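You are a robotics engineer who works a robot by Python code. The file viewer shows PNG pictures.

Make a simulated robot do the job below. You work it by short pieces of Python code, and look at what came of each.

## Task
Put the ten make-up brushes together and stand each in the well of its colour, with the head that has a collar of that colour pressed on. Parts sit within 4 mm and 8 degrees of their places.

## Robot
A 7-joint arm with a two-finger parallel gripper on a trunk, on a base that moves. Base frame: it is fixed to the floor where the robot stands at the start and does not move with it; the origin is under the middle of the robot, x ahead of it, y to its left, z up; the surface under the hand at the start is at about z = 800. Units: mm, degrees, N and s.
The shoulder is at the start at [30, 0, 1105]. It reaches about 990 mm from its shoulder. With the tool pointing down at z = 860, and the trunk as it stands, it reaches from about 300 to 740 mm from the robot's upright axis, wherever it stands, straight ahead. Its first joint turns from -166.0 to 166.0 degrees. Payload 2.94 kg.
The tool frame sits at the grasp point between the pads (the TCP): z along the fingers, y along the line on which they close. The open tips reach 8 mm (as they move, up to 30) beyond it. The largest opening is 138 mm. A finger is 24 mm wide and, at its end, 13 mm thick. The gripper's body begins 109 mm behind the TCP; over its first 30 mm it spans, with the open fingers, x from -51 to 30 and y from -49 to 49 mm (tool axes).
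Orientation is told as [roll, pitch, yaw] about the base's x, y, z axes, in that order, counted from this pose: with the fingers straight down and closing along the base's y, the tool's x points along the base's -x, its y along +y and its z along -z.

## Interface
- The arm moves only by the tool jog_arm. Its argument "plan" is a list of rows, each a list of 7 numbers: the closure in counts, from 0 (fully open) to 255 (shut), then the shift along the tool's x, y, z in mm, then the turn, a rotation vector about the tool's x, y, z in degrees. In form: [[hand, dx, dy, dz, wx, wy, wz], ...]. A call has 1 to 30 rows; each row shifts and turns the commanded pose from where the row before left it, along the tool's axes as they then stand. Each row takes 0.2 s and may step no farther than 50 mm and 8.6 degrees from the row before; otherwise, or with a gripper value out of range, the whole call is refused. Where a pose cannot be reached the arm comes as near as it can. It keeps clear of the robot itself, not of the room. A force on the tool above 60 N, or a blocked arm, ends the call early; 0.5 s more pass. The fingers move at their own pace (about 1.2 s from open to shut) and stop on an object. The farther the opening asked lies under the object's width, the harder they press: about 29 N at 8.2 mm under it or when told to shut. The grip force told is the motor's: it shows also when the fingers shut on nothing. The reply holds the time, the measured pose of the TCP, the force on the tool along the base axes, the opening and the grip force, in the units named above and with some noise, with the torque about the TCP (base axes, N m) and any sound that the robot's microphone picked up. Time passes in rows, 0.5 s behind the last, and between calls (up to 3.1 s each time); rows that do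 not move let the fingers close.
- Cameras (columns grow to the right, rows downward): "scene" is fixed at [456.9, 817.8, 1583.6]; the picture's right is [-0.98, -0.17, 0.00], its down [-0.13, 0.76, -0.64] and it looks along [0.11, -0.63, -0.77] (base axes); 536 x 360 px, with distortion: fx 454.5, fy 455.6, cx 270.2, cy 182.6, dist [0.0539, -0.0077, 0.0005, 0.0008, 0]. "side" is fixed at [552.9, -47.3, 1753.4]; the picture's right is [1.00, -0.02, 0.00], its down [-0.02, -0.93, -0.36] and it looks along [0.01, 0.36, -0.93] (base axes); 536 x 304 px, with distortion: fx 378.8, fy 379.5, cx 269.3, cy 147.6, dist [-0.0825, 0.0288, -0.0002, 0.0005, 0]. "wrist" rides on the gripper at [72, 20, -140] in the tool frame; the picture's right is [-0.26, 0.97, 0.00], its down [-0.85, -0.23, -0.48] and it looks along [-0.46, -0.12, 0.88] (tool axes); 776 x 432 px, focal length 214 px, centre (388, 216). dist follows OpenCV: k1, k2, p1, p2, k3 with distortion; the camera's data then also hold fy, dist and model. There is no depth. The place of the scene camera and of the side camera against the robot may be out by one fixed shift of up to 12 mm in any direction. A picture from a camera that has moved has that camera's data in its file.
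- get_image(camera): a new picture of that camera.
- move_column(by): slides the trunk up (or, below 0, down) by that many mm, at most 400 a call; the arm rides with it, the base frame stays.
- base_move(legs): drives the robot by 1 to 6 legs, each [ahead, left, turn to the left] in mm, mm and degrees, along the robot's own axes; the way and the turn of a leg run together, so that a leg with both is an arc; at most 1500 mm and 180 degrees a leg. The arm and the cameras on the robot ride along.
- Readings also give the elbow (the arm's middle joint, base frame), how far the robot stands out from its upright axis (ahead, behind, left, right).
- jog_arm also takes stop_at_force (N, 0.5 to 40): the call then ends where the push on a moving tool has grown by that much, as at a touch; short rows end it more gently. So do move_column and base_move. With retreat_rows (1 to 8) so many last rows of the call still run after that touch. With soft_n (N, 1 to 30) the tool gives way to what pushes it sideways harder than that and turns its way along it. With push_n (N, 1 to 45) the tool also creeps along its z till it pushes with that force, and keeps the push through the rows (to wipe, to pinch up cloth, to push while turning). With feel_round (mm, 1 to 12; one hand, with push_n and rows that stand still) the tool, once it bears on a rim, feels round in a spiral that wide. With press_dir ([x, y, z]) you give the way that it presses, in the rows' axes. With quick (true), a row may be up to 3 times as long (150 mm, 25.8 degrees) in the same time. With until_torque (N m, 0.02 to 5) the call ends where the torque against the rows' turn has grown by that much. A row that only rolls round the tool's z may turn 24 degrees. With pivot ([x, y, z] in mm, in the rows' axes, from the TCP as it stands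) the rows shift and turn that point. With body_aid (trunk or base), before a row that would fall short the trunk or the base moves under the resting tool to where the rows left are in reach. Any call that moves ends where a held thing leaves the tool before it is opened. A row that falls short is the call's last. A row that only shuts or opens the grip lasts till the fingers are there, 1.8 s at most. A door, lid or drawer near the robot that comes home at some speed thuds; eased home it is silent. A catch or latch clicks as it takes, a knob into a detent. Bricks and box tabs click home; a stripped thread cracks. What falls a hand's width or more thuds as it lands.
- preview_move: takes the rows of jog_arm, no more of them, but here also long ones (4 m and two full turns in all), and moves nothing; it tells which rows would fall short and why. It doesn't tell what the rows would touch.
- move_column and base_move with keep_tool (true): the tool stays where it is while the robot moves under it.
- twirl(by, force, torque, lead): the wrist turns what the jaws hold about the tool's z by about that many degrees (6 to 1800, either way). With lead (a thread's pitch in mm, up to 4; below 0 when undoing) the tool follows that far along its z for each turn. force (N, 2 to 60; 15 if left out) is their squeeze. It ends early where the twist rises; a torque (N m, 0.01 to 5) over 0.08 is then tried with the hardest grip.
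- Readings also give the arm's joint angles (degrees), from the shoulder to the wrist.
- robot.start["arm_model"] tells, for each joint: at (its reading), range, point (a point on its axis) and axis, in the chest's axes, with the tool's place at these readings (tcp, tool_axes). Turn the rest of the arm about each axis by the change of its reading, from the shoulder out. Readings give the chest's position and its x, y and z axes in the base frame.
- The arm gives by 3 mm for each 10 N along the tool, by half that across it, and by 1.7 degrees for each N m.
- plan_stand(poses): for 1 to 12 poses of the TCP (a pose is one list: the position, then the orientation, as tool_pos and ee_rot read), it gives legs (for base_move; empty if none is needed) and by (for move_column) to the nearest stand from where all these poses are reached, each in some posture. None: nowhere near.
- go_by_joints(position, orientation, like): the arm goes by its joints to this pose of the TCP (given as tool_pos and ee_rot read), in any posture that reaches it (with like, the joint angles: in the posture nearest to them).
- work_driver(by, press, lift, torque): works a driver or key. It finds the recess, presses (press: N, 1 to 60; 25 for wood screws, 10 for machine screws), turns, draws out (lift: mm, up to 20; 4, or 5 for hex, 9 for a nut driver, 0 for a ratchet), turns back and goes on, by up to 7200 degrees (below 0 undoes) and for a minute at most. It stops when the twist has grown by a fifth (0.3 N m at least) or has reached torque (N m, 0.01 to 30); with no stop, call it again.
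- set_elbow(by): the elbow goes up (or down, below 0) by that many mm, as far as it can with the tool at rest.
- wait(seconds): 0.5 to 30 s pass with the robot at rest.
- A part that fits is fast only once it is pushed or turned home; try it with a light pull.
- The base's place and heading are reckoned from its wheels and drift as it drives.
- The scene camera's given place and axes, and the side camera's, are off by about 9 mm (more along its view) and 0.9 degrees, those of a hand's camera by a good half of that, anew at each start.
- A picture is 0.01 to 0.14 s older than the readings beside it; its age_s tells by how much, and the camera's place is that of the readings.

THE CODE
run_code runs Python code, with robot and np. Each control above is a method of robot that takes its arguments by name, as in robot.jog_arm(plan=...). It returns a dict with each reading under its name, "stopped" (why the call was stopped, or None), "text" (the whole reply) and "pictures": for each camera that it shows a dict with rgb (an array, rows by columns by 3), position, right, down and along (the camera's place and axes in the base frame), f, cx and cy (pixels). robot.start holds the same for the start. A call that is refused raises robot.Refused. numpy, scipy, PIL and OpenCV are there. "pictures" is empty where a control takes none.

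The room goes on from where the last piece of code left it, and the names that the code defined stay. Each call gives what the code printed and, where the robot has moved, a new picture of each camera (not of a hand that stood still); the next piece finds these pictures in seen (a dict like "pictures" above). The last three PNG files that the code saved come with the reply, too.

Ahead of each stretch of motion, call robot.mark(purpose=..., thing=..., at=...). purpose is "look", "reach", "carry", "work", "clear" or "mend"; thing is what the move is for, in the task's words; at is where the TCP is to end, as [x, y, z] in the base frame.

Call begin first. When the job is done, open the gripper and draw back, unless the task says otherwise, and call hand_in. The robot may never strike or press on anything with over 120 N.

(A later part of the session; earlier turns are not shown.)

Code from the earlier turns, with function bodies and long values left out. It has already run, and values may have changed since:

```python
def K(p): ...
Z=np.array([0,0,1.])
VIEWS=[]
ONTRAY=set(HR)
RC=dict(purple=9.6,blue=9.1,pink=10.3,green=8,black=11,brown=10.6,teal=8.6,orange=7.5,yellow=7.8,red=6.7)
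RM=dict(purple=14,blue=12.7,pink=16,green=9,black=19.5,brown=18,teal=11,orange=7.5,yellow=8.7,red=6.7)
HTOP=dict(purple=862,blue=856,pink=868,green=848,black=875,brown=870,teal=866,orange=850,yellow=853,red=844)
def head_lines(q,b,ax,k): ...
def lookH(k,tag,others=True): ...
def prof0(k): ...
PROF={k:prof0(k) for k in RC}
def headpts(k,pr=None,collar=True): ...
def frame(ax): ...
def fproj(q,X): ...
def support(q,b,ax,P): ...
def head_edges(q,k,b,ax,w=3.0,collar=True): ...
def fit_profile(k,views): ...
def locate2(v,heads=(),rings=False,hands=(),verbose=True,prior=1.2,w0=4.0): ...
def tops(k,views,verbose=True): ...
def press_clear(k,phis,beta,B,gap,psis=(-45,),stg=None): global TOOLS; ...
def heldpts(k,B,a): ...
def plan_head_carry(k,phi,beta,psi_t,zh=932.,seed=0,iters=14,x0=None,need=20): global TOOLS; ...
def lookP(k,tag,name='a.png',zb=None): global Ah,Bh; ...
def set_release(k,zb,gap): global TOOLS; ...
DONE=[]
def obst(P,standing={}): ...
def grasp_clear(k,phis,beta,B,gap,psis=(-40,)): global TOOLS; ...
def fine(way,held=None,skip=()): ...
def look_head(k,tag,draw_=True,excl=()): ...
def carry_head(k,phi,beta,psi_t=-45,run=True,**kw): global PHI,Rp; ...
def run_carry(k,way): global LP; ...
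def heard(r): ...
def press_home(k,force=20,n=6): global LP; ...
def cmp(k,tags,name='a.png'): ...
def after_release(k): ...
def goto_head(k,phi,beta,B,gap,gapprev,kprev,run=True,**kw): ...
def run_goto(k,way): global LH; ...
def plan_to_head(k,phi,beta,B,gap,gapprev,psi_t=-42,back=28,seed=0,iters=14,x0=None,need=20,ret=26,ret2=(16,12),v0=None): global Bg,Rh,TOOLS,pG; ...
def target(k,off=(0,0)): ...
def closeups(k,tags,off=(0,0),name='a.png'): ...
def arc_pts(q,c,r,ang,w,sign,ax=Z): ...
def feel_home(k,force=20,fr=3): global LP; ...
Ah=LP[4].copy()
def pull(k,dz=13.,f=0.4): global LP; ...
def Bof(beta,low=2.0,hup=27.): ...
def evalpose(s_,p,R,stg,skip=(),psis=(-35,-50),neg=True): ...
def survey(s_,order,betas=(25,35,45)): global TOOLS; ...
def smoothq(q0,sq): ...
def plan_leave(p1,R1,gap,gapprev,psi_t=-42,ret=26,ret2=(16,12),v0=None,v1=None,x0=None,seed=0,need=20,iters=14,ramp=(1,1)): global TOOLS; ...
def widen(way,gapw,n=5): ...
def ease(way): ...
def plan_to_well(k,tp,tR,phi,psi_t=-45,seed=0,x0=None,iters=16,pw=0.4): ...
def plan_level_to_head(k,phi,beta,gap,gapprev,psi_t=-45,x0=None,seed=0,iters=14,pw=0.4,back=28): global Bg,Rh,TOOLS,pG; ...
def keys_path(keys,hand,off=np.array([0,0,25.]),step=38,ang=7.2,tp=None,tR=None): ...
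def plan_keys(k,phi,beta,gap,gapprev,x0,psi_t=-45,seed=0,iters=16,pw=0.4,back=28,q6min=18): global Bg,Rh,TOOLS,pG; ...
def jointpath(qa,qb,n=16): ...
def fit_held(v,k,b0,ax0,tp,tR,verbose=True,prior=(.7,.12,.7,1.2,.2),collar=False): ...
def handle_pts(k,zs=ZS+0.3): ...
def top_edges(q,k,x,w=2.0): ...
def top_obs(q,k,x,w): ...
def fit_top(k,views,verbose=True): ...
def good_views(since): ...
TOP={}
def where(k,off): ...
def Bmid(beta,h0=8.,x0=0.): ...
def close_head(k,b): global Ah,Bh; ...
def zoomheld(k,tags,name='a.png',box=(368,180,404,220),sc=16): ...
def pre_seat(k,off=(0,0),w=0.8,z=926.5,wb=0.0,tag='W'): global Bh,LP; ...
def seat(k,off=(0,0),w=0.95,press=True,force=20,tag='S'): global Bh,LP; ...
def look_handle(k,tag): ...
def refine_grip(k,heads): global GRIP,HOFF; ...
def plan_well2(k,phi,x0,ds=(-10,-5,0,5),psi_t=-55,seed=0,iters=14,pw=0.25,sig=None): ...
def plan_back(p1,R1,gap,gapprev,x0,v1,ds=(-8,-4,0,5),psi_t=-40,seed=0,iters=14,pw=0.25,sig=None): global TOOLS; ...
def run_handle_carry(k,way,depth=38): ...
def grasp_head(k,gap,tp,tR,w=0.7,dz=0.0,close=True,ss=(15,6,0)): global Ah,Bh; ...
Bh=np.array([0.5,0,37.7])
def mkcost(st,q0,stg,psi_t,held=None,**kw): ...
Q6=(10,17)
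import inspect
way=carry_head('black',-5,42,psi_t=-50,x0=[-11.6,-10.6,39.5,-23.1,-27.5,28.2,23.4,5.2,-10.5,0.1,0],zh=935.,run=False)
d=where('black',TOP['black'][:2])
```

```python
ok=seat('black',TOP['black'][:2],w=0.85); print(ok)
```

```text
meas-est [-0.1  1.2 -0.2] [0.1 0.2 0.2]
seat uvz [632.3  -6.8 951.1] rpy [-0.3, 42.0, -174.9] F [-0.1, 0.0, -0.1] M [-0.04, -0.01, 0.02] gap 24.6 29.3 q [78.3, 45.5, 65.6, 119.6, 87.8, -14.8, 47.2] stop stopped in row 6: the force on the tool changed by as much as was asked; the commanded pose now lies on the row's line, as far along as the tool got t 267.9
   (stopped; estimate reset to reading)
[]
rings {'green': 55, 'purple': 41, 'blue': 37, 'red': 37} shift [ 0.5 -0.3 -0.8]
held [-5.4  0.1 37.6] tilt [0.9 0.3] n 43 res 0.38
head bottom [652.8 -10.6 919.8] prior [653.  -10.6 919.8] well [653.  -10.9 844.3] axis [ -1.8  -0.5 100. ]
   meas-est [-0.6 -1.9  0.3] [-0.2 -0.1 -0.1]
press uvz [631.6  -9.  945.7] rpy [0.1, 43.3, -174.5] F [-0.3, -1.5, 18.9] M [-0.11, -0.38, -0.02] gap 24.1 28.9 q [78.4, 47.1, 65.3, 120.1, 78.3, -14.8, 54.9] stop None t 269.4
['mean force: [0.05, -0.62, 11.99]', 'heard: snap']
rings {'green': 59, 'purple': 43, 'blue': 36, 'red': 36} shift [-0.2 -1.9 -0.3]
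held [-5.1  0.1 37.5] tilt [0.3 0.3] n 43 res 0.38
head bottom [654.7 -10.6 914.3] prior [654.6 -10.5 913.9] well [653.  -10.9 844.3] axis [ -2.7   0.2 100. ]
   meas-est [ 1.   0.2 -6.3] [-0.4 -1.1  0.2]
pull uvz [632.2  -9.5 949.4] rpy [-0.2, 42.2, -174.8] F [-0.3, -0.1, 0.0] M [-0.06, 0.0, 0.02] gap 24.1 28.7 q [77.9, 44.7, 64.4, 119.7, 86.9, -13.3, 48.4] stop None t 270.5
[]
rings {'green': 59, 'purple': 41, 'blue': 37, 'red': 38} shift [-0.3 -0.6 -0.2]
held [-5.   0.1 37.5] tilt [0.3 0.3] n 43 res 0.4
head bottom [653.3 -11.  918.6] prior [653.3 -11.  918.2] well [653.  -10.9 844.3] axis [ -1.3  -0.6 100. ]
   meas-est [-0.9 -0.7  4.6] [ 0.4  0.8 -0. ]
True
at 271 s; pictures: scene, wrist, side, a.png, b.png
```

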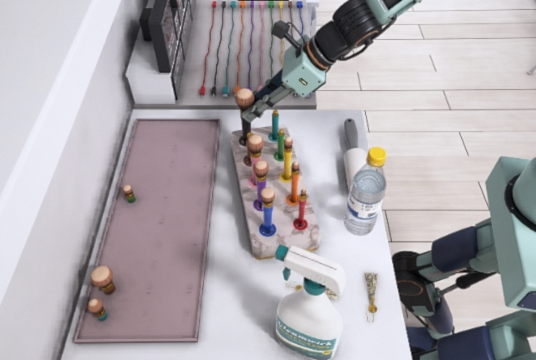

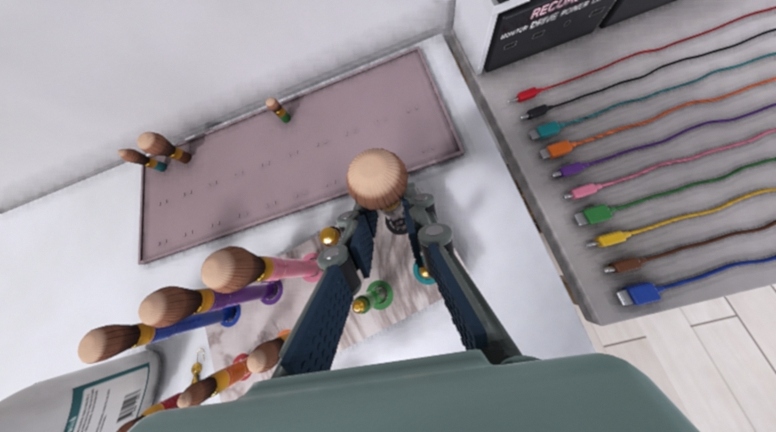

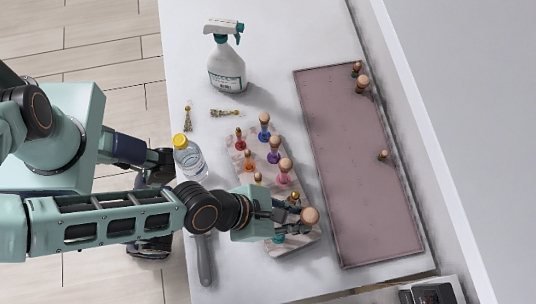

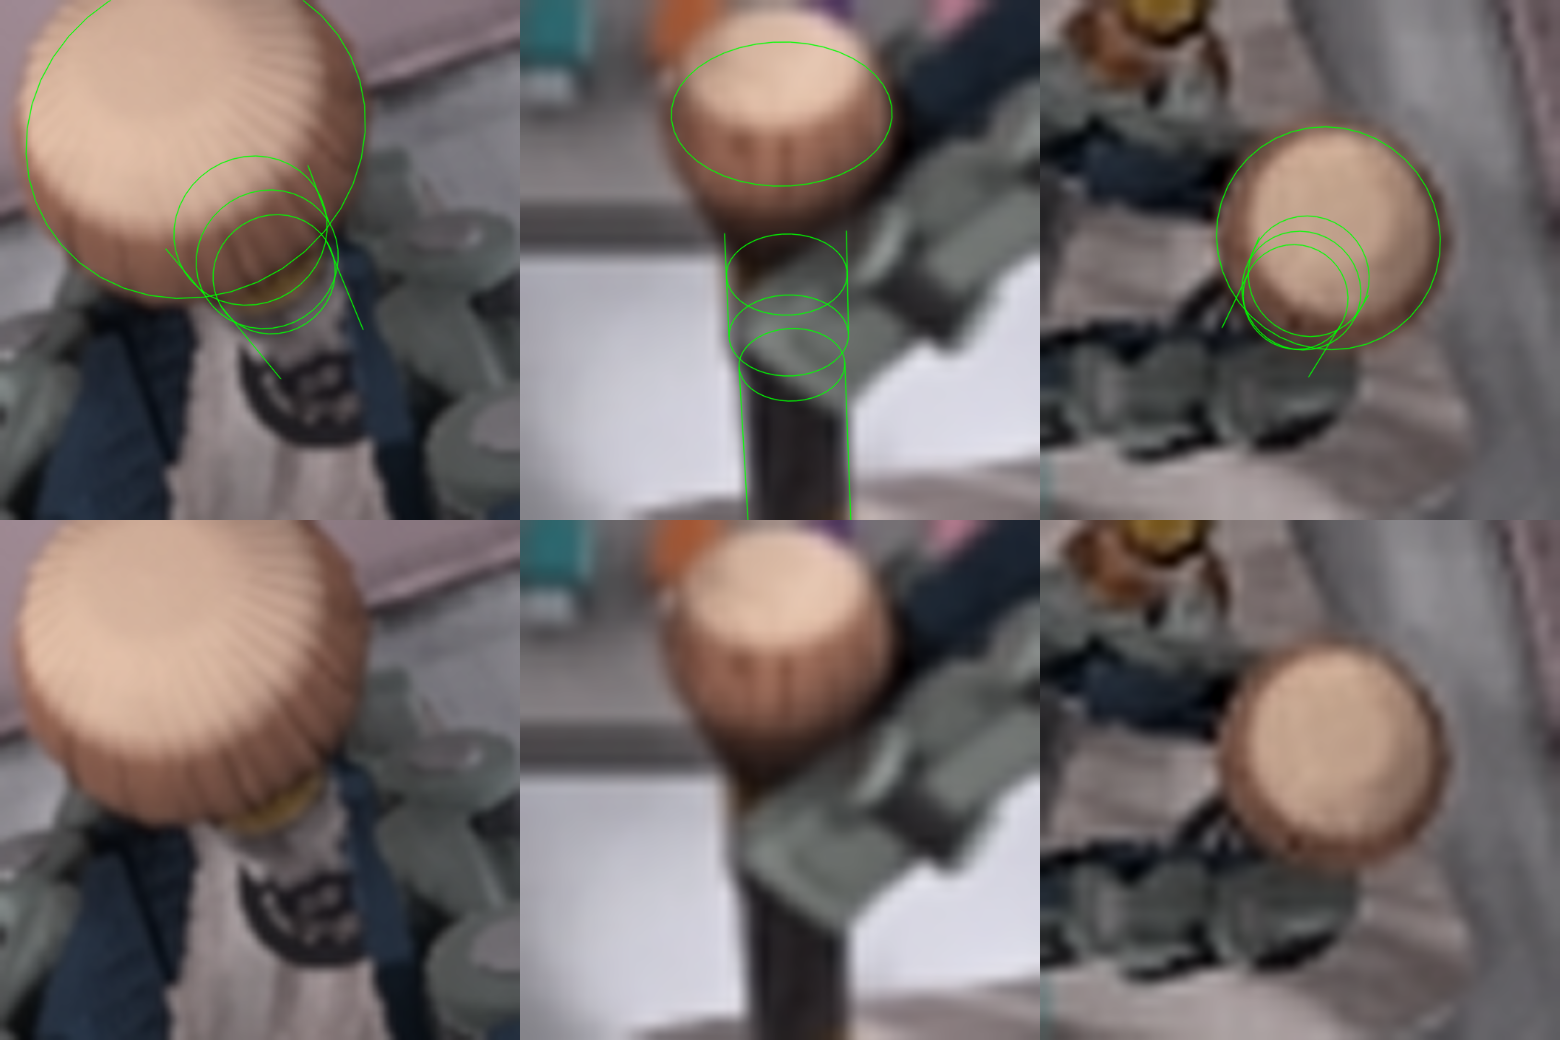

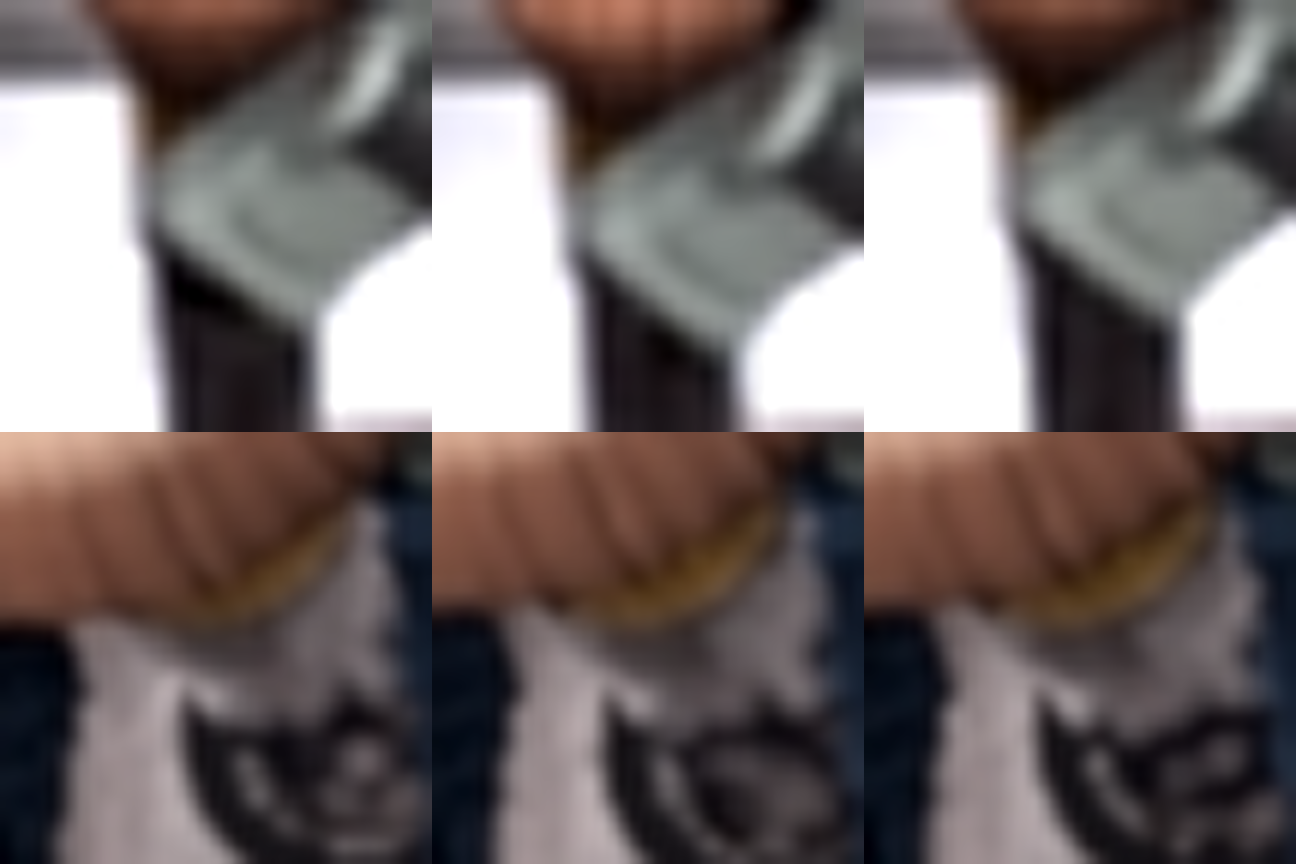

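```python
set_release('black',912.5,36)
after_release('black')
print(DONE,ONTRAY)
print(RC['brown'],RM['brown'],HTOP['brown'],PROF['brown'] if 'brown' in PROF else None)
Bb=Bof(42,2.3,25.5); print(Bb)
grasp_clear('brown',[0,5,10,15],42,Bb,34)
press_clear('brown',[0,4,8,12,16],42,Bb,25)
```

```text
set uvz [631.5  -9.3 946.1] rpy [-0.1, 42.6, -174.7] F [0.0, -1.5, 3.8] M [0.0, -0.14, -0.01] gap 24.1 29.3 q [77.7, 45.4, 63.9, 119.9, 82.8, -13.2, 51.8] stop None t 271.1
open uvz [631.4  -9.2 944.4] rpy [-0.1, 42.1, -174.7] F [0.0, -0.1, 1.2] M [-0.03, 0.02, 0.0] gap 35.6 0.1 q [77.3, 45.3, 63.6, 119.6, 84.4, -13.4, 50.4] stop None t 271.6
[]
held [-4.   0.3 35.1] tilt [0.7 0.2] n 41 res 0.4
standing [652.6 -11.6 915.4] [ -1.5  -0.1 100. ] well [653.  -10.9 844.3]
   meas-est [ 0.5 -0.5  0.1] [-0.2  0.2  0.1]
['blue', 'purple', 'pink', 'yellow', 'red', 'orange', 'black'] {'brown', 'green', 'teal'}
10.6 18 870 [ 9.6 13.1 16.3 18.  16.1 11.6  7.   1.1 41.9]
[-5.1  0.  38.8]
0 psi -40 q [   8.   66.   44.   81. -107.   32.  -98.] [(2.2, 'tray', 'tool'), (8.2, 'table', 'tool'), (13.7, 'h_teal', 'tool'), (44.2, 'wall', 'tool')]
5 psi -40 q [  10.   66.   44.   82. -105.   27. -104.] [(2.2, 'tray', 'tool'), (8.2, 'table', 'tool'), (14.0, 'h_teal', 'tool'), (41.6, 'wall', 'tool')]
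10 psi -40 q [  12.   66.   44.   81. -102.   23. -112.] [(2.2, 'tray', 'tool'), (8.2, 'table', 'tool'), (13.3, 'h_teal', 'tool'), (39.1, 'wall', 'tool')]
15 psi -40 q [  14.   66.   44.   81.  -95.   19. -124.] [(2.2, 'tray', 'tool'), (8.2, 'table', 'tool'), (13.3, 'h_teal', 'tool'), (36.7, 'wall', 'tool')]
0 psi -45 q [  80.   48.   71.  127. -105.   19. -122.] [(13.8, 's_pink', 'tool'), (17.5, 's_yellow', 'tool')]
4 psi -45 q [  81.   48.   71.  125.  -95.   16. -137.] [(16.0, 's_pink', 'tool'), (19.4, 's_yellow', 'tool')]
8 psi -45 q [  81.   49.   70.  123.  -79.   13. -156.] [(18.2, 's_pink', 'tool'), (20.7, 's_black', 'tool')]
12 psi -45 q [  81.   49.   69.  121.  -60.   13. -179.] [(18.3, 's_black', 'tool'), (20.5, 's_pink', 'tool')]
16 psi -45 q [ 81.  49.  68. 119. -42.  14. 159.] [(16.0, 's_black', 'tool'), (22.8, 's_pink', 'tool')]
at 272 s; pictures: scene, wrist, side
```

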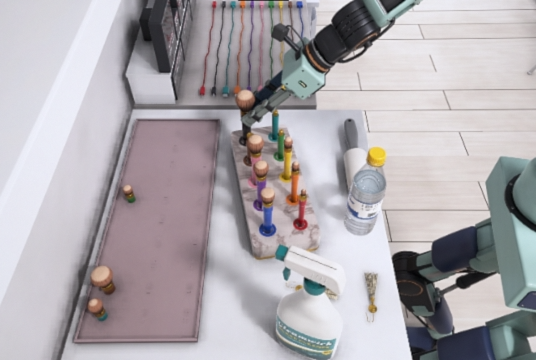

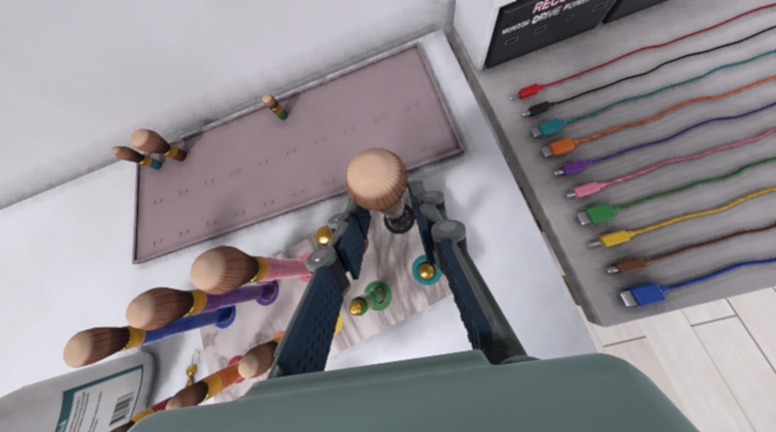

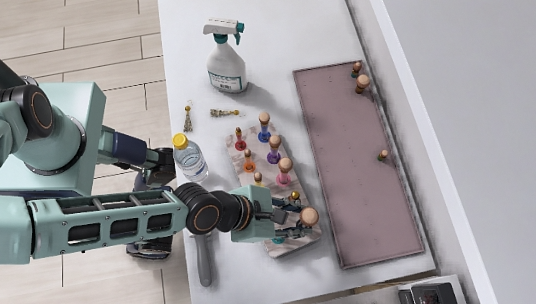

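```python
k='brown'
out=goto_head('brown',7,42,Bb,34,36,'black',run=False,psi_t=-42,ret=26,ret2=(14,14),v0=Z*18,x0=[0,0,50,0,0,50,0,0,0,0,0],back=34)
print(type(out))
```

```text
cost 64.8 [ -7.   -1.7  82.  -24.5 -16.5  76.8  -7.1   5.9  -5.3  -0.    0. ]
0 [614.5  -8.  963.3] w [ 432.    7. 1165.] [ 82.  42.  67. 122.  93. -12.  43.] psi -38 dq 8.0 4 s_black/tool  err 0.0
3 [ 629.    29.7 1037.1] w [ 457.   54. 1246.] [ 84.  38.  82. 119. 111. -26.  33.] psi -40 dq 5.0 26 s_black/tool  err 0.0
6 [ 688.3  122.3 1047.7] w [ 532.  158. 1268.] [ 61.  34.  75. 112. 111. -36.  44.] psi -35 dq 9.0 63 cab/tool  err 0.0
9 [ 742.9  207.9 1001.7] w [ 581.  225. 1220.] [ 41.  41.  65. 107. 100. -36.  56.] psi -37 dq 5.0 86 cab/wrist  err 0.0
12 [796.7 288.  945.3] w [ 623.  282. 1155.] [ 27.  51.  57. 100.  85. -34.  68.] psi -41 dq 5.0 84 h_brown/tool  err 0.0
15 [852.4 333.5 863.8] w [ 672.  311. 1066.] [ 17.  64.  52.  88.  72. -30.  74.] psi -45 dq 5.0 8 h_brown/tool  err 0.0
16 [(10, -45, -30, 112, 72), (10, -44, -30, 113, 73), (11, -43, -29, 114, 73)] [ 4.  6. 17. 27. 40. 55. 63. 68. 83. 86. 86. 82. 84. 54. 23.  8.] 
[[634.0, -10.0, 942.0], [625.0, -9.0, 966.0], [630.0, -0.0, 999.0], [647.0, 27.0, 1015.0], [666.0, 57.0, 1024.0], [686.0, 87.0, 1028.0], [705.0, 118.0, 1024.0], [723.0, 149.0, 1012.0], [742.0, 178.0, 996.0], [760.0, 206.0, 978.0], [779.0, 234.0, 961.0], [797.0, 262.0, 943.0], [815.0, 289.0, 923.0], [833.0, 313.0, 900.0], [853.0, 330.0, 874.0], [872.0, 336.0, 842.0]]
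[(2.1, 's_black', 2.1, 'tool', 'smooth'), (8.1, 'h_brown', 15.9, 'tool', 'raw'), (19.6, 's_brown', 0.5, 'tool', 'raw'), (20.0, 'h_teal', 16.0, 'tool', 'raw'), (26.7, 's_teal', 0.2, 'tool', 'raw'), (27.5, 'tray', 17.5, 'tool', 'smooth')]
CHECK [(2.1, 's_black', 2.1, 'tool', 'smooth')]
<class 'list'>
at 272 s; pictures: none, as the robot has not moved
```

```python
way=goto_head('brown',7,42,Bb,34,36,'black',run=False,psi_t=-42,ret=30,ret2=(20,12),v0=Z*18,x0=[-7,-1.7,70,-24.5,-16.5,70,-7.1,5.9,-5.3,0,0],back=34)
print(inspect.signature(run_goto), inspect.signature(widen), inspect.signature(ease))
```

```text
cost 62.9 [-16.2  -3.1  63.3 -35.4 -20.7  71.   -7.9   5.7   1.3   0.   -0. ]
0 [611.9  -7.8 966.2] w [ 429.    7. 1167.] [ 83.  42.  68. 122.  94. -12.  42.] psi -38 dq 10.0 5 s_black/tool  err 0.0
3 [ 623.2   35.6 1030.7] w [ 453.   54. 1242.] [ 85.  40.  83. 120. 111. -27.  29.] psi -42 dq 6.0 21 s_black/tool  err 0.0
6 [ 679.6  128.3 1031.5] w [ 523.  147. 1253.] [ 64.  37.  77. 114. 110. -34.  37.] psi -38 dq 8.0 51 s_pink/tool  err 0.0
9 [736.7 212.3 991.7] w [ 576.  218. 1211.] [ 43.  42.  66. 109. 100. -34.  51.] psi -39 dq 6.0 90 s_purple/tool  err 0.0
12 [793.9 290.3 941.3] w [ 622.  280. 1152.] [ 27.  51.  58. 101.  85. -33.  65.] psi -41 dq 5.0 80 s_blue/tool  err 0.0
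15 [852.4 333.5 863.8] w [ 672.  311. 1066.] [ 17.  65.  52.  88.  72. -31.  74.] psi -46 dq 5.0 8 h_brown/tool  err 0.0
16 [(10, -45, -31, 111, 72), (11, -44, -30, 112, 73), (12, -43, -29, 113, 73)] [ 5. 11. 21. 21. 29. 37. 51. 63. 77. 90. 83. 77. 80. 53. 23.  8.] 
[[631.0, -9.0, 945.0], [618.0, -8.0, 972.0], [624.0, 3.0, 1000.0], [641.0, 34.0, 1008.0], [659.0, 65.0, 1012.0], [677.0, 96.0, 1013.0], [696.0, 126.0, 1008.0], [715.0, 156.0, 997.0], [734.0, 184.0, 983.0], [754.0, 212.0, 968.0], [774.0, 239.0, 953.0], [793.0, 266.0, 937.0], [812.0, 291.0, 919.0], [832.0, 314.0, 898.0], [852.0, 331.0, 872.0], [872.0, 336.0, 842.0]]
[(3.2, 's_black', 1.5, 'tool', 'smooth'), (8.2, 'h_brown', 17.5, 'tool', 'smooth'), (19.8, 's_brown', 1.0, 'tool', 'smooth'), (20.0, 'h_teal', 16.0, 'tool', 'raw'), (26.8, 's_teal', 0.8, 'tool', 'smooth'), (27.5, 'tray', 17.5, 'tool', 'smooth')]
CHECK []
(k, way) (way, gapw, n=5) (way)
at 272 s; pictures: none, as the robot has not moved
```

```python
run_goto('brown',way)
print(LH)
```

```text
Pbrown uvz [852.4 331.6 859.9] rpy [-0.3, 41.6, -163.9] F [0.7, 0.5, 0.8] M [0.03, 0.03, 0.05] gap 34.1 0.0 q [16.5, 64.4, 50.8, 88.0, 72.6, -30.1, 74.4] stop None t 275.3
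view shift [ 0.1  0.4 -0.3] [-0.04, -0.06, -0.11] {'brown': (39, 0.32), 'green': (44, 0.51), 'teal': (48, 0.44)}
tcp [853.2 330.8 858.7] [-0.2 -0.2  0.6] head in tool [-1.9 -3.  68.7]
(array([782.8, 474. , 858.7]), array([[ 0.7,  0.3,  0.6],
       [ 0.2, -1. ,  0.2],
       [ 0.7, -0. , -0.7]]))
at 275 s; pictures: scene, wrist, side, a.png
```

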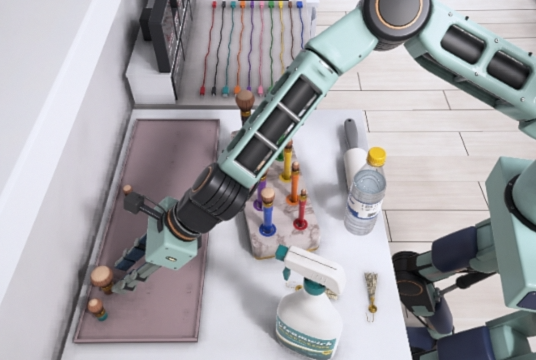

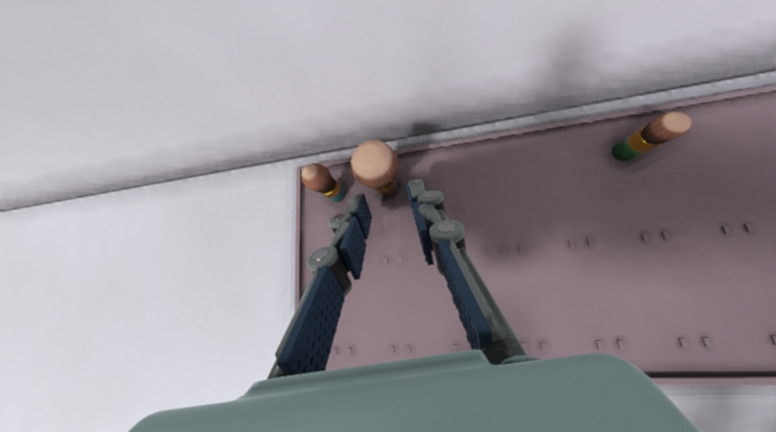

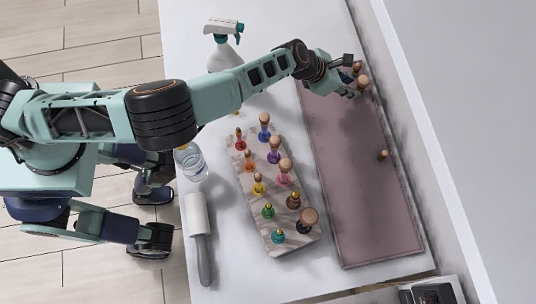

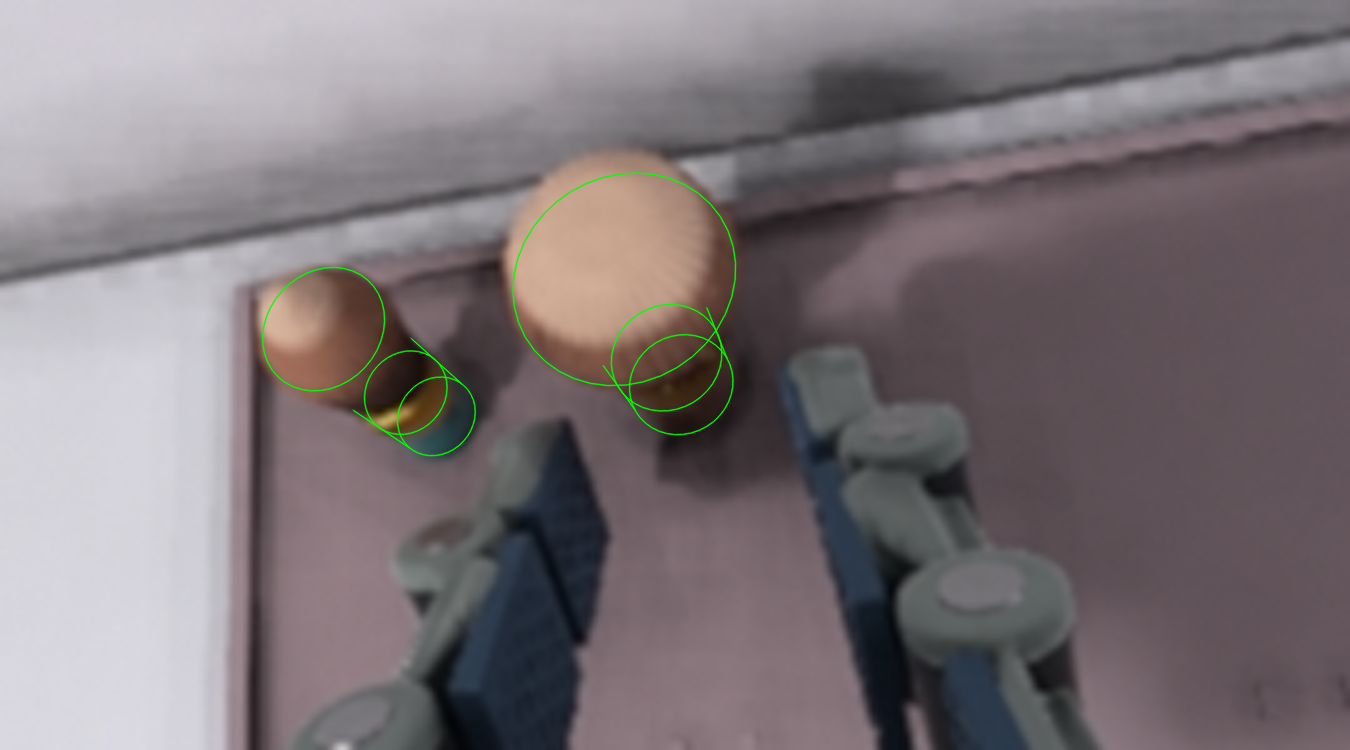

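```python
ok=grasp_head('brown',34,*LH,w=0.65,dz=0,ss=(28,14,5,0)); print(ok,Bh,Ah)
```

```text
meas-est [ 0.9 -2.7 -5.1] [ 0.2  0.2 -0.6]
in uvz [875.3 337.4 842.7] rpy [-0.5, 41.7, -163.2] F [-0.1, -0.5, 0.4] M [0.0, 0.04, 0.01] gap 34.1 0.1 q [13.6, 68.3, 49.6, 81.4, 75.0, -29.0, 69.9] stop None t 277.1
view shift [ 0.1 -0.9 -1.6] [-0.06, -0.02, -0.02] {'brown': (31, 0.38), 'green': (38, 0.52), 'teal': (27, 0.47)}
tcp [876.  337.2 840.3] [ 0.1 -0.1  0.1] head in tool [-7.   0.8 39.4]
   meas-est [1.1 0.9 1.8] [0.1 0.1 0. ]
close uvz [875.1 337.6 841.9] rpy [-0.5, 41.8, -163.2] F [-0.1, 0.7, 0.8] M [-0.02, 0.0, -0.02] gap 24.4 28.8 q [13.7, 68.3, 49.6, 81.4, 75.0, -28.9, 69.9] stop None t 277.9
['mean force: [-0.16, -0.08, 0.0]']
held [-6.5  0.1 38.8] tilt [0.2 0.2] n 30 res 0.42
Bh [-6.5  0.1 38.8] 2RC 21.2
True [-6.5  0.1 38.8] [ 0.7  0.  -0.7]
at 278 s; pictures: scene, wrist, side, b.png
```

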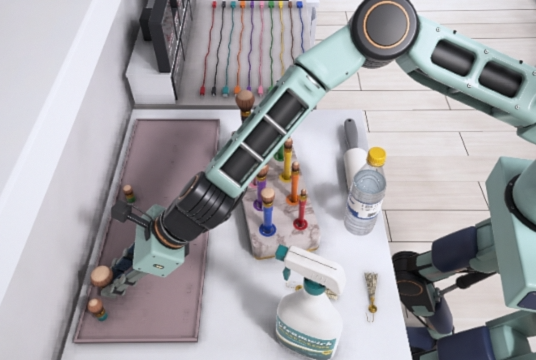

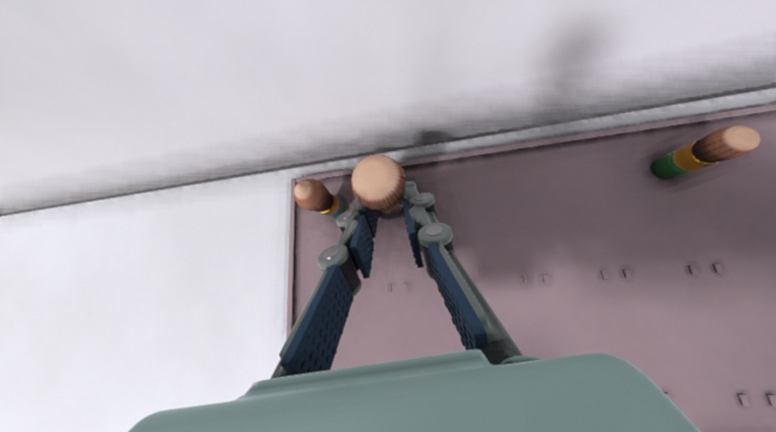

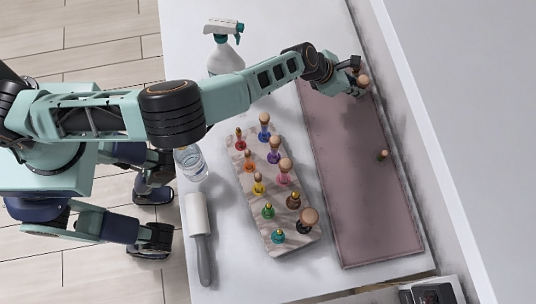

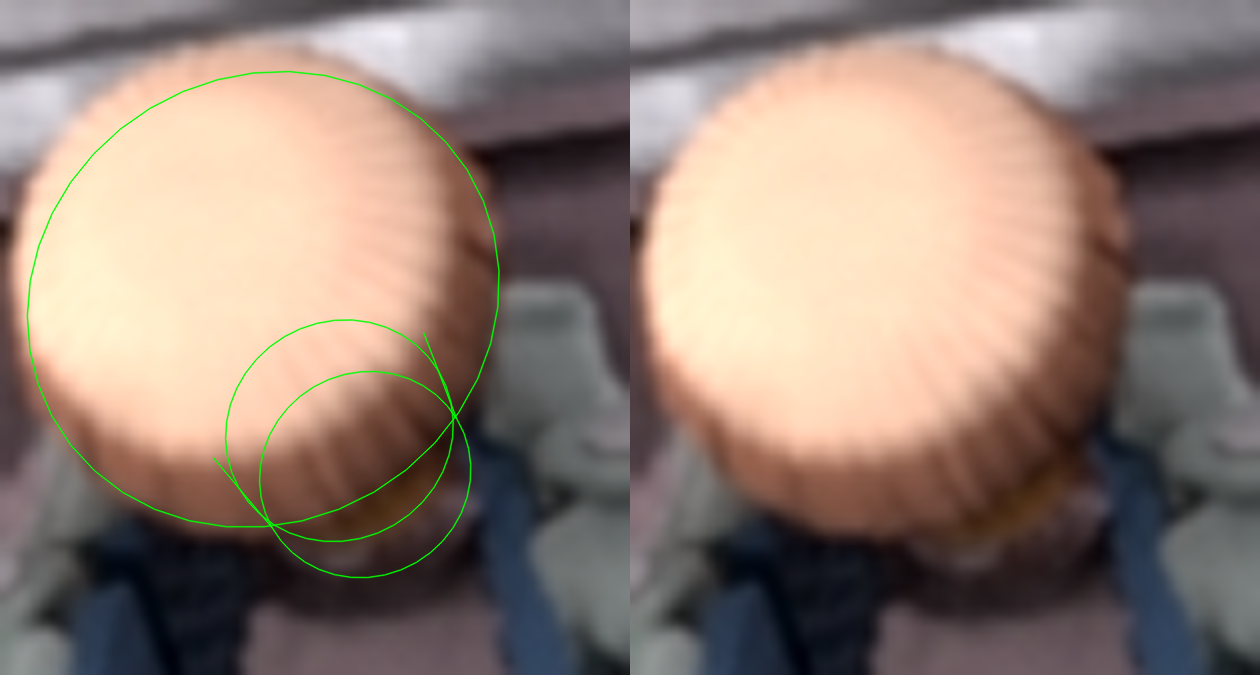

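```python
TOP['brown']=fit_top('brown',[v for v in good_views('Rbrown') if not(v['tag'].endswith('brown') and v['tag'][0]!='R')]) if any(v['tag']=='Rbrown' for v in VIEWS) else TOP['brown']
print(TOP['brown'])
way=carry_head('brown',5,42,psi_t=-50,x0=[-14,-13,44,-16,-17,40,26,5,-9.5,0,0],zh=935.,run=False)
```

```text
brown top [-0.2  0.4 -1.2] bias 0.4 sd [0.1 0.1 0.3 0.2] rms 0.34 [('Vyellow', 19), ('Wyellow', 24), ('Syellow', 27), ('Tyellow', 23), ('Uyellow', 25), ('Xyellow', 23), ('I2teal', 25), ('Rteal', 20), ('Vblack', 22), ('Wblack', 17), ('Sblack', 18), ('Tblack', 22), ('Ublack', 18), ('Xblack', 17)]
[-0.2  0.4 -1.2]
cost 60.4 [ -6.  -20.1  59.8  -3.8 -25.5  60.8  24.4   6.8  -9.1  -0.    0.1]
0 [871.9 330.5 874.4] w [ 692.  301. 1076.] [ 17.  65.  52.  83.  80. -28.  67.] psi -46 dq 5.0 22 h_teal/tool (32.1, 'tray') err 0.0
3 [819.3 257.  932.1] w [ 640.  201. 1129.] [ 35.  58.  60.  96.  92. -22.  63.] psi -47 dq 7.0 73 s_purple/tool (89.4, 'wall') err 0.0
6 [759.9 177.  974.8] w [ 580.  100. 1164.] [ 57.  60.  74. 104. 109. -23.  46.] psi -57 dq 7.0 42 s_pink/tool (129.6, 's_pink') err 0.0
9 [ 690.4  100.  1003.5] w [ 511.   46. 1201.] [ 74.  58.  82. 112. 111. -29.  32.] psi -60 dq 5.0 44 s_pink/tool (55.6, 's_pink') err 0.0
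12 [619.7  48.4 968.2] w [ 438.   33. 1170.] [ 85.  52.  78. 124.  96. -22.  31.] psi -51 dq 10.0 15 s_brown/tool (7.8, 's_brown') err 0.0
13 [(10, -52, -23, 112, 79), (10, -51, -21, 113, 80), (10, -49, -20, 114, 81)] [22. 50. 77. 73. 59. 50. 42. 53. 51. 44. 22. 12. 15.] [ 32.  52.  70.  89. 105. 119. 130. 104.  81.  56.  34.  30.   8.]
[[893.0, 334.0, 841.0], [878.0, 315.0, 866.0], [859.0, 291.0, 884.0], [840.0, 266.0, 900.0], [820.0, 241.0, 914.0], [800.0, 216.0, 929.0], [781.0, 190.0, 944.0], [760.0, 164.0, 957.0], [737.0, 136.0, 968.0], [711.0, 109.0, 971.0], [683.0, 84.0, 968.0], [654.0, 61.0, 961.0], [641.0, 50.0, 935.0]]
[(-1.1, 'H:tray', 0.0, 'raw'), (4.9, 'H:table', 0.0, 'raw'), (4.9, 'tray', 0.0, 'tool', 'smooth'), (7.8, 'H:s_brown', 13.0, 'raw'), (10.3, 's_pink', 12.4, 'tool', 'smooth'), (10.9, 'table', 0.0, 'tool', 'smooth'), (14.7, 's_brown', 13.0, 'tool', 'raw'), (18.6, 's_black', 13.4, 'tool', 'smooth'), (19.1, 'h_teal', 0.0, 'tool', 'raw'), (23.5, 'H:h_teal', 0.0, 'smooth'), (24.0, 'H:s_black', 13.0, 'raw'), (27.6, 'H:s_pink', 13.0, 'raw')]
CHECK [(10.3, 's_pink', 12.4, 'tool', 'smooth')]
at 278 s; pictures: none, as the robot has not moved
```

```python
way=carry_head('brown',8,42,psi_t=-50,x0=[-6,-20,60,-4,-35,66,24,7,-9,0,0],zh=935.,run=False)
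```

```text
cost 59.1 [-10.4 -57.   44.6 -31.6 -58.9  46.7   9.2   1.1  -2.5   0.    0.1]
0 [871.8 329.1 872.7] w [ 691.  303. 1074.] [ 16.  65.  51.  84.  79. -29.  67.] psi -45 dq 4.0 24 h_teal/tool (30.4, 'tray') err 0.0
3 [824.9 245.5 915.1] w [ 642.  207. 1113.] [ 32.  57.  55.  96.  84. -21.  64.] psi -43 dq 5.0 64 s_purple/tool (73.2, 'tray') err 0.0
6 [767.5 163.9 949.4] w [ 584.  117. 1144.] [ 50.  53.  62. 105.  98. -17.  46.] psi -45 dq 8.0 27 s_pink/tool (107.8, 'tray') err 0.0
9 [695.4  95.6 985.1] w [ 512.   50. 1181.] [ 71.  54.  76. 113. 109. -22.  26.] psi -53 dq 7.0 32 s_pink/tool (58.3, 's_pink') err 0.0
12 [619.9  47.3 968.2] w [ 440.   22. 1170.] [ 85.  52.  77. 123. 105. -20.  20.] psi -51 dq 5.0 15 s_brown/tool (7.8, 's_brown') err 0.0
13 [(7, -51, -21, 110, 78), (8, -50, -20, 111, 79), (8, -50, -19, 112, 80)] [24. 52. 67. 64. 49. 42. 27. 38. 47. 32. 16. 14. 15.] [ 30.  50.  63.  73.  83.  94. 108. 106.  80.  58.  41.  29.   8.]
[[893.0, 332.0, 840.0], [879.0, 307.0, 859.0], [863.0, 279.0, 872.0], [846.0, 251.0, 882.0], [828.0, 223.0, 892.0], [809.0, 196.0, 904.0], [789.0, 171.0, 917.0], [767.0, 147.0, 931.0], [743.0, 124.0, 943.0], [717.0, 102.0, 953.0], [689.0, 80.0, 957.0], [659.0, 60.0, 955.0], [641.0, 50.0, 935.0]]
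[(-1.1, 'H:tray', 0.0, 'raw'), (4.9, 'H:table', 0.0, 'raw'), (4.9, 'tray', 0.0, 'tool', 'smooth'), (7.8, 'H:s_brown', 13.0, 'raw'), (10.9, 'table', 0.0, 'tool', 'smooth'), (12.2, 's_pink', 12.1, 'tool', 'smooth'), (14.7, 's_brown', 13.0, 'tool', 'raw'), (16.6, 's_black', 12.6, 'tool', 'raw'), (19.1, 'h_teal', 0.0, 'tool', 'raw'), (23.5, 'H:h_teal', 0.0, 'smooth'), (24.0, 'H:s_black', 13.0, 'raw'), (27.6, 'H:s_pink', 13.0, 'raw')]
CHECK []
at 278 s; pictures: none, as the robot has not moved
```

```python
run_carry('brown',way)
print(where('brown',TOP['brown'][:2]))
```

```text
hover uvz [619.6  49.7 968.3] rpy [-0.3, 41.9, -162.1] F [-0.9, -0.4, 0.1] M [0.03, -0.04, -0.04] gap 24.4 28.8 q [84.7, 51.6, 77.2, 122.6, 105.0, -20.1, 19.4] stop None t 281.0
rings {'black': 42, 'green': 48, 'yellow': 34, 'blue': 42, 'red': 39} shift [-0.2 -0.4 -0.2]
held [-6.5  0.1 38.6] tilt [0.4 0.2] n 43 res 0.35
head bottom [641.1  52.  934.3] prior [641.2  52.1 934.1] well [640.8  50.1 844.3] axis [ -0.7  -0.7 100. ]
>>> head offset from spigot [0.6 1.5] z 934.1
[  0.6   1.5 934.1]
at 281 s; pictures: scene, wrist, side, a.png
```

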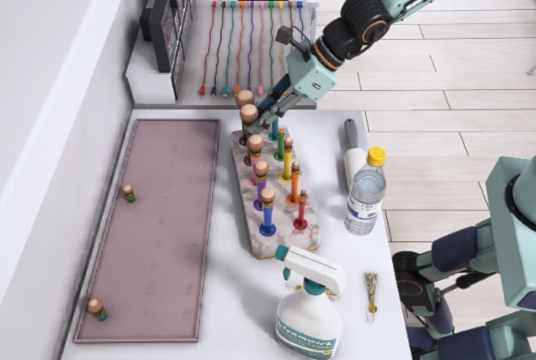

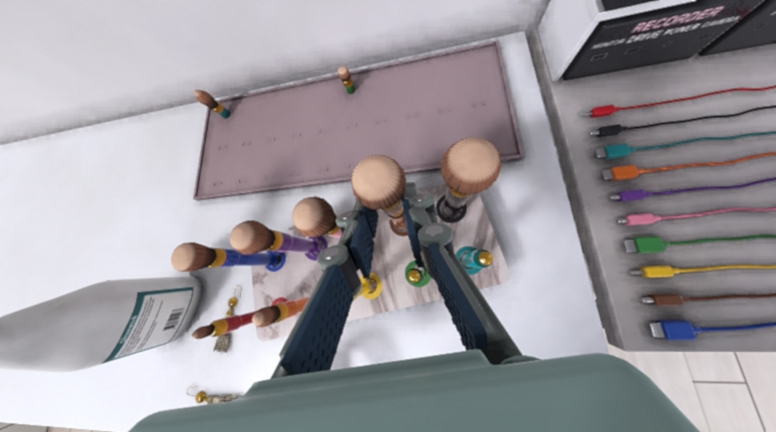

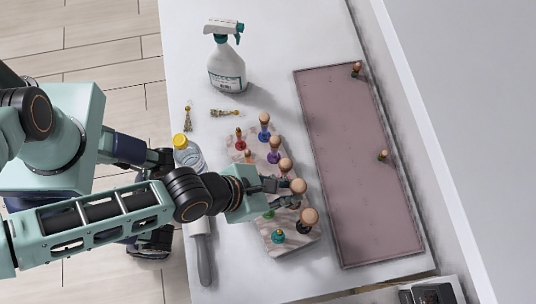

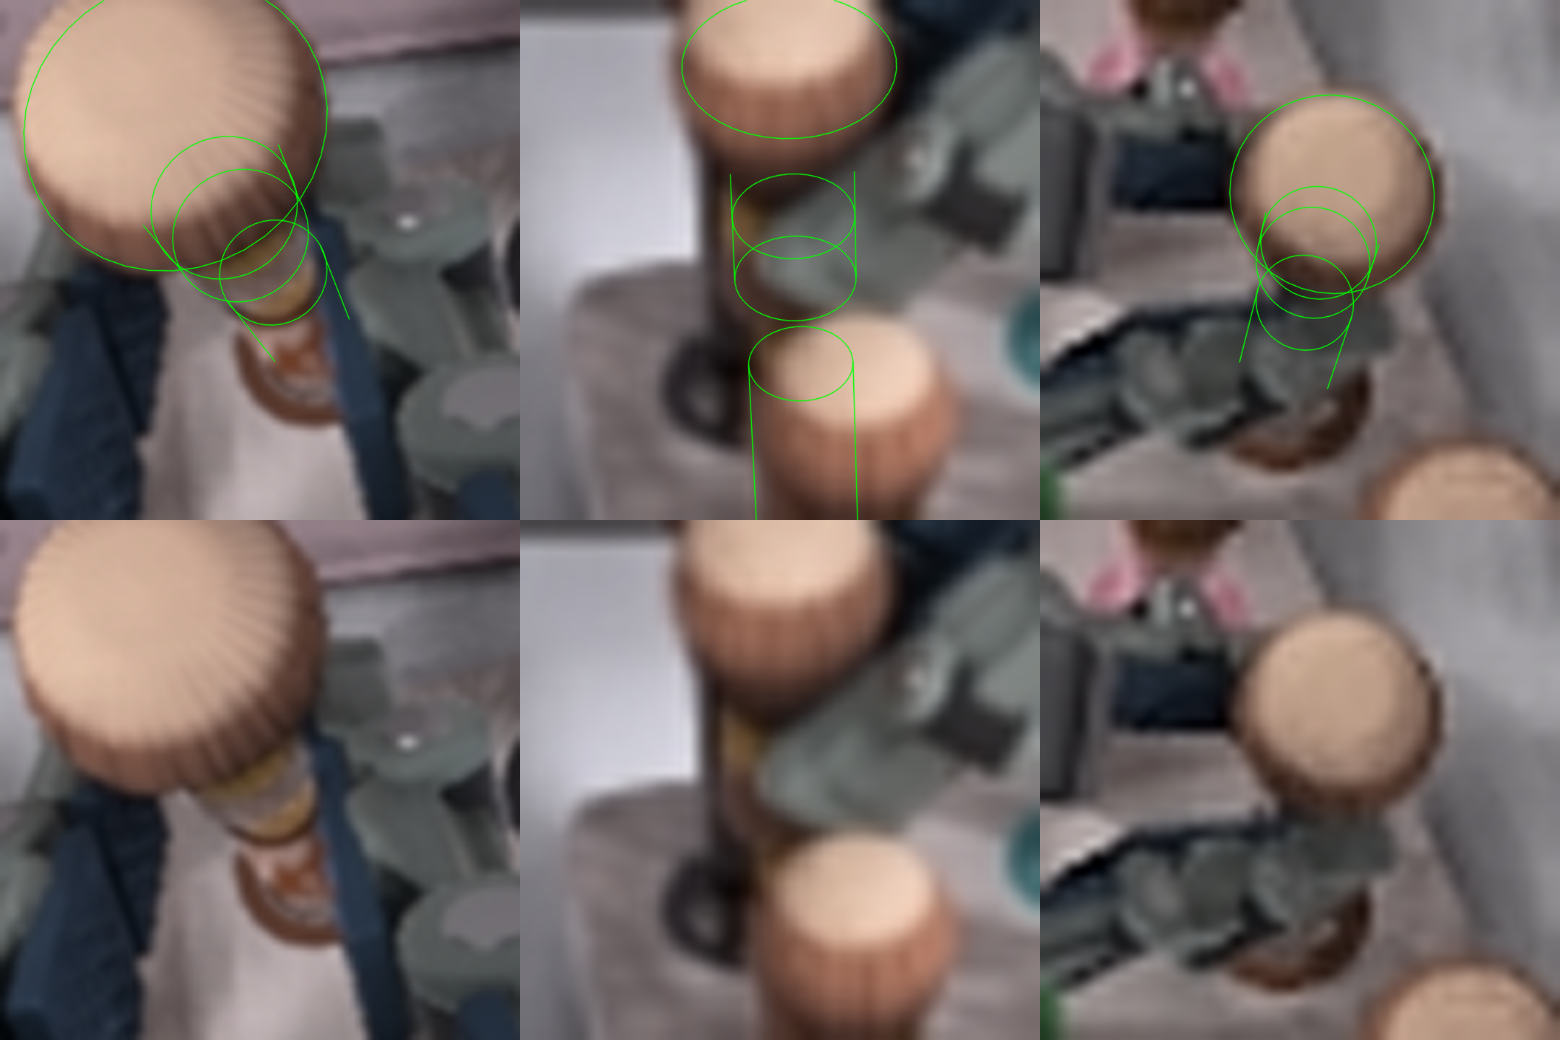

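```python
pre_seat('brown',TOP['brown'][:2],w=0.65,z=927)
d=where('brown',TOP['brown'][:2])
```

```text
meas-est [ 0.3  1.8 -0.9] [ 0.1 -0.   0.1]
near uvz [619.4  47.8 962.8] rpy [0.1, 41.9, -161.8] F [-0.6, 0.7, 0.4] M [0.0, 0.04, 0.03] gap 23.7 28.9 q [84.0, 51.1, 75.7, 122.8, 103.5, -18.9, 20.7] stop None t 281.9
rings {'black': 38, 'green': 50, 'yellow': 37, 'purple': 36, 'blue': 41} shift [ 0.8 -0.7 -0.6]
held [-6.5  0.1 38.6] tilt [0.4 0.2] n 43 res 0.36
head bottom [640.9  50.6 928.2] prior [641.1  50.7 928. ] well [640.8  50.1 844.3] axis [ -0.7  -0.3 100. ]
>>> head offset from spigot [0.5 0.1] z 928.0
at 282 s; pictures: scene, wrist, side, a.png
```

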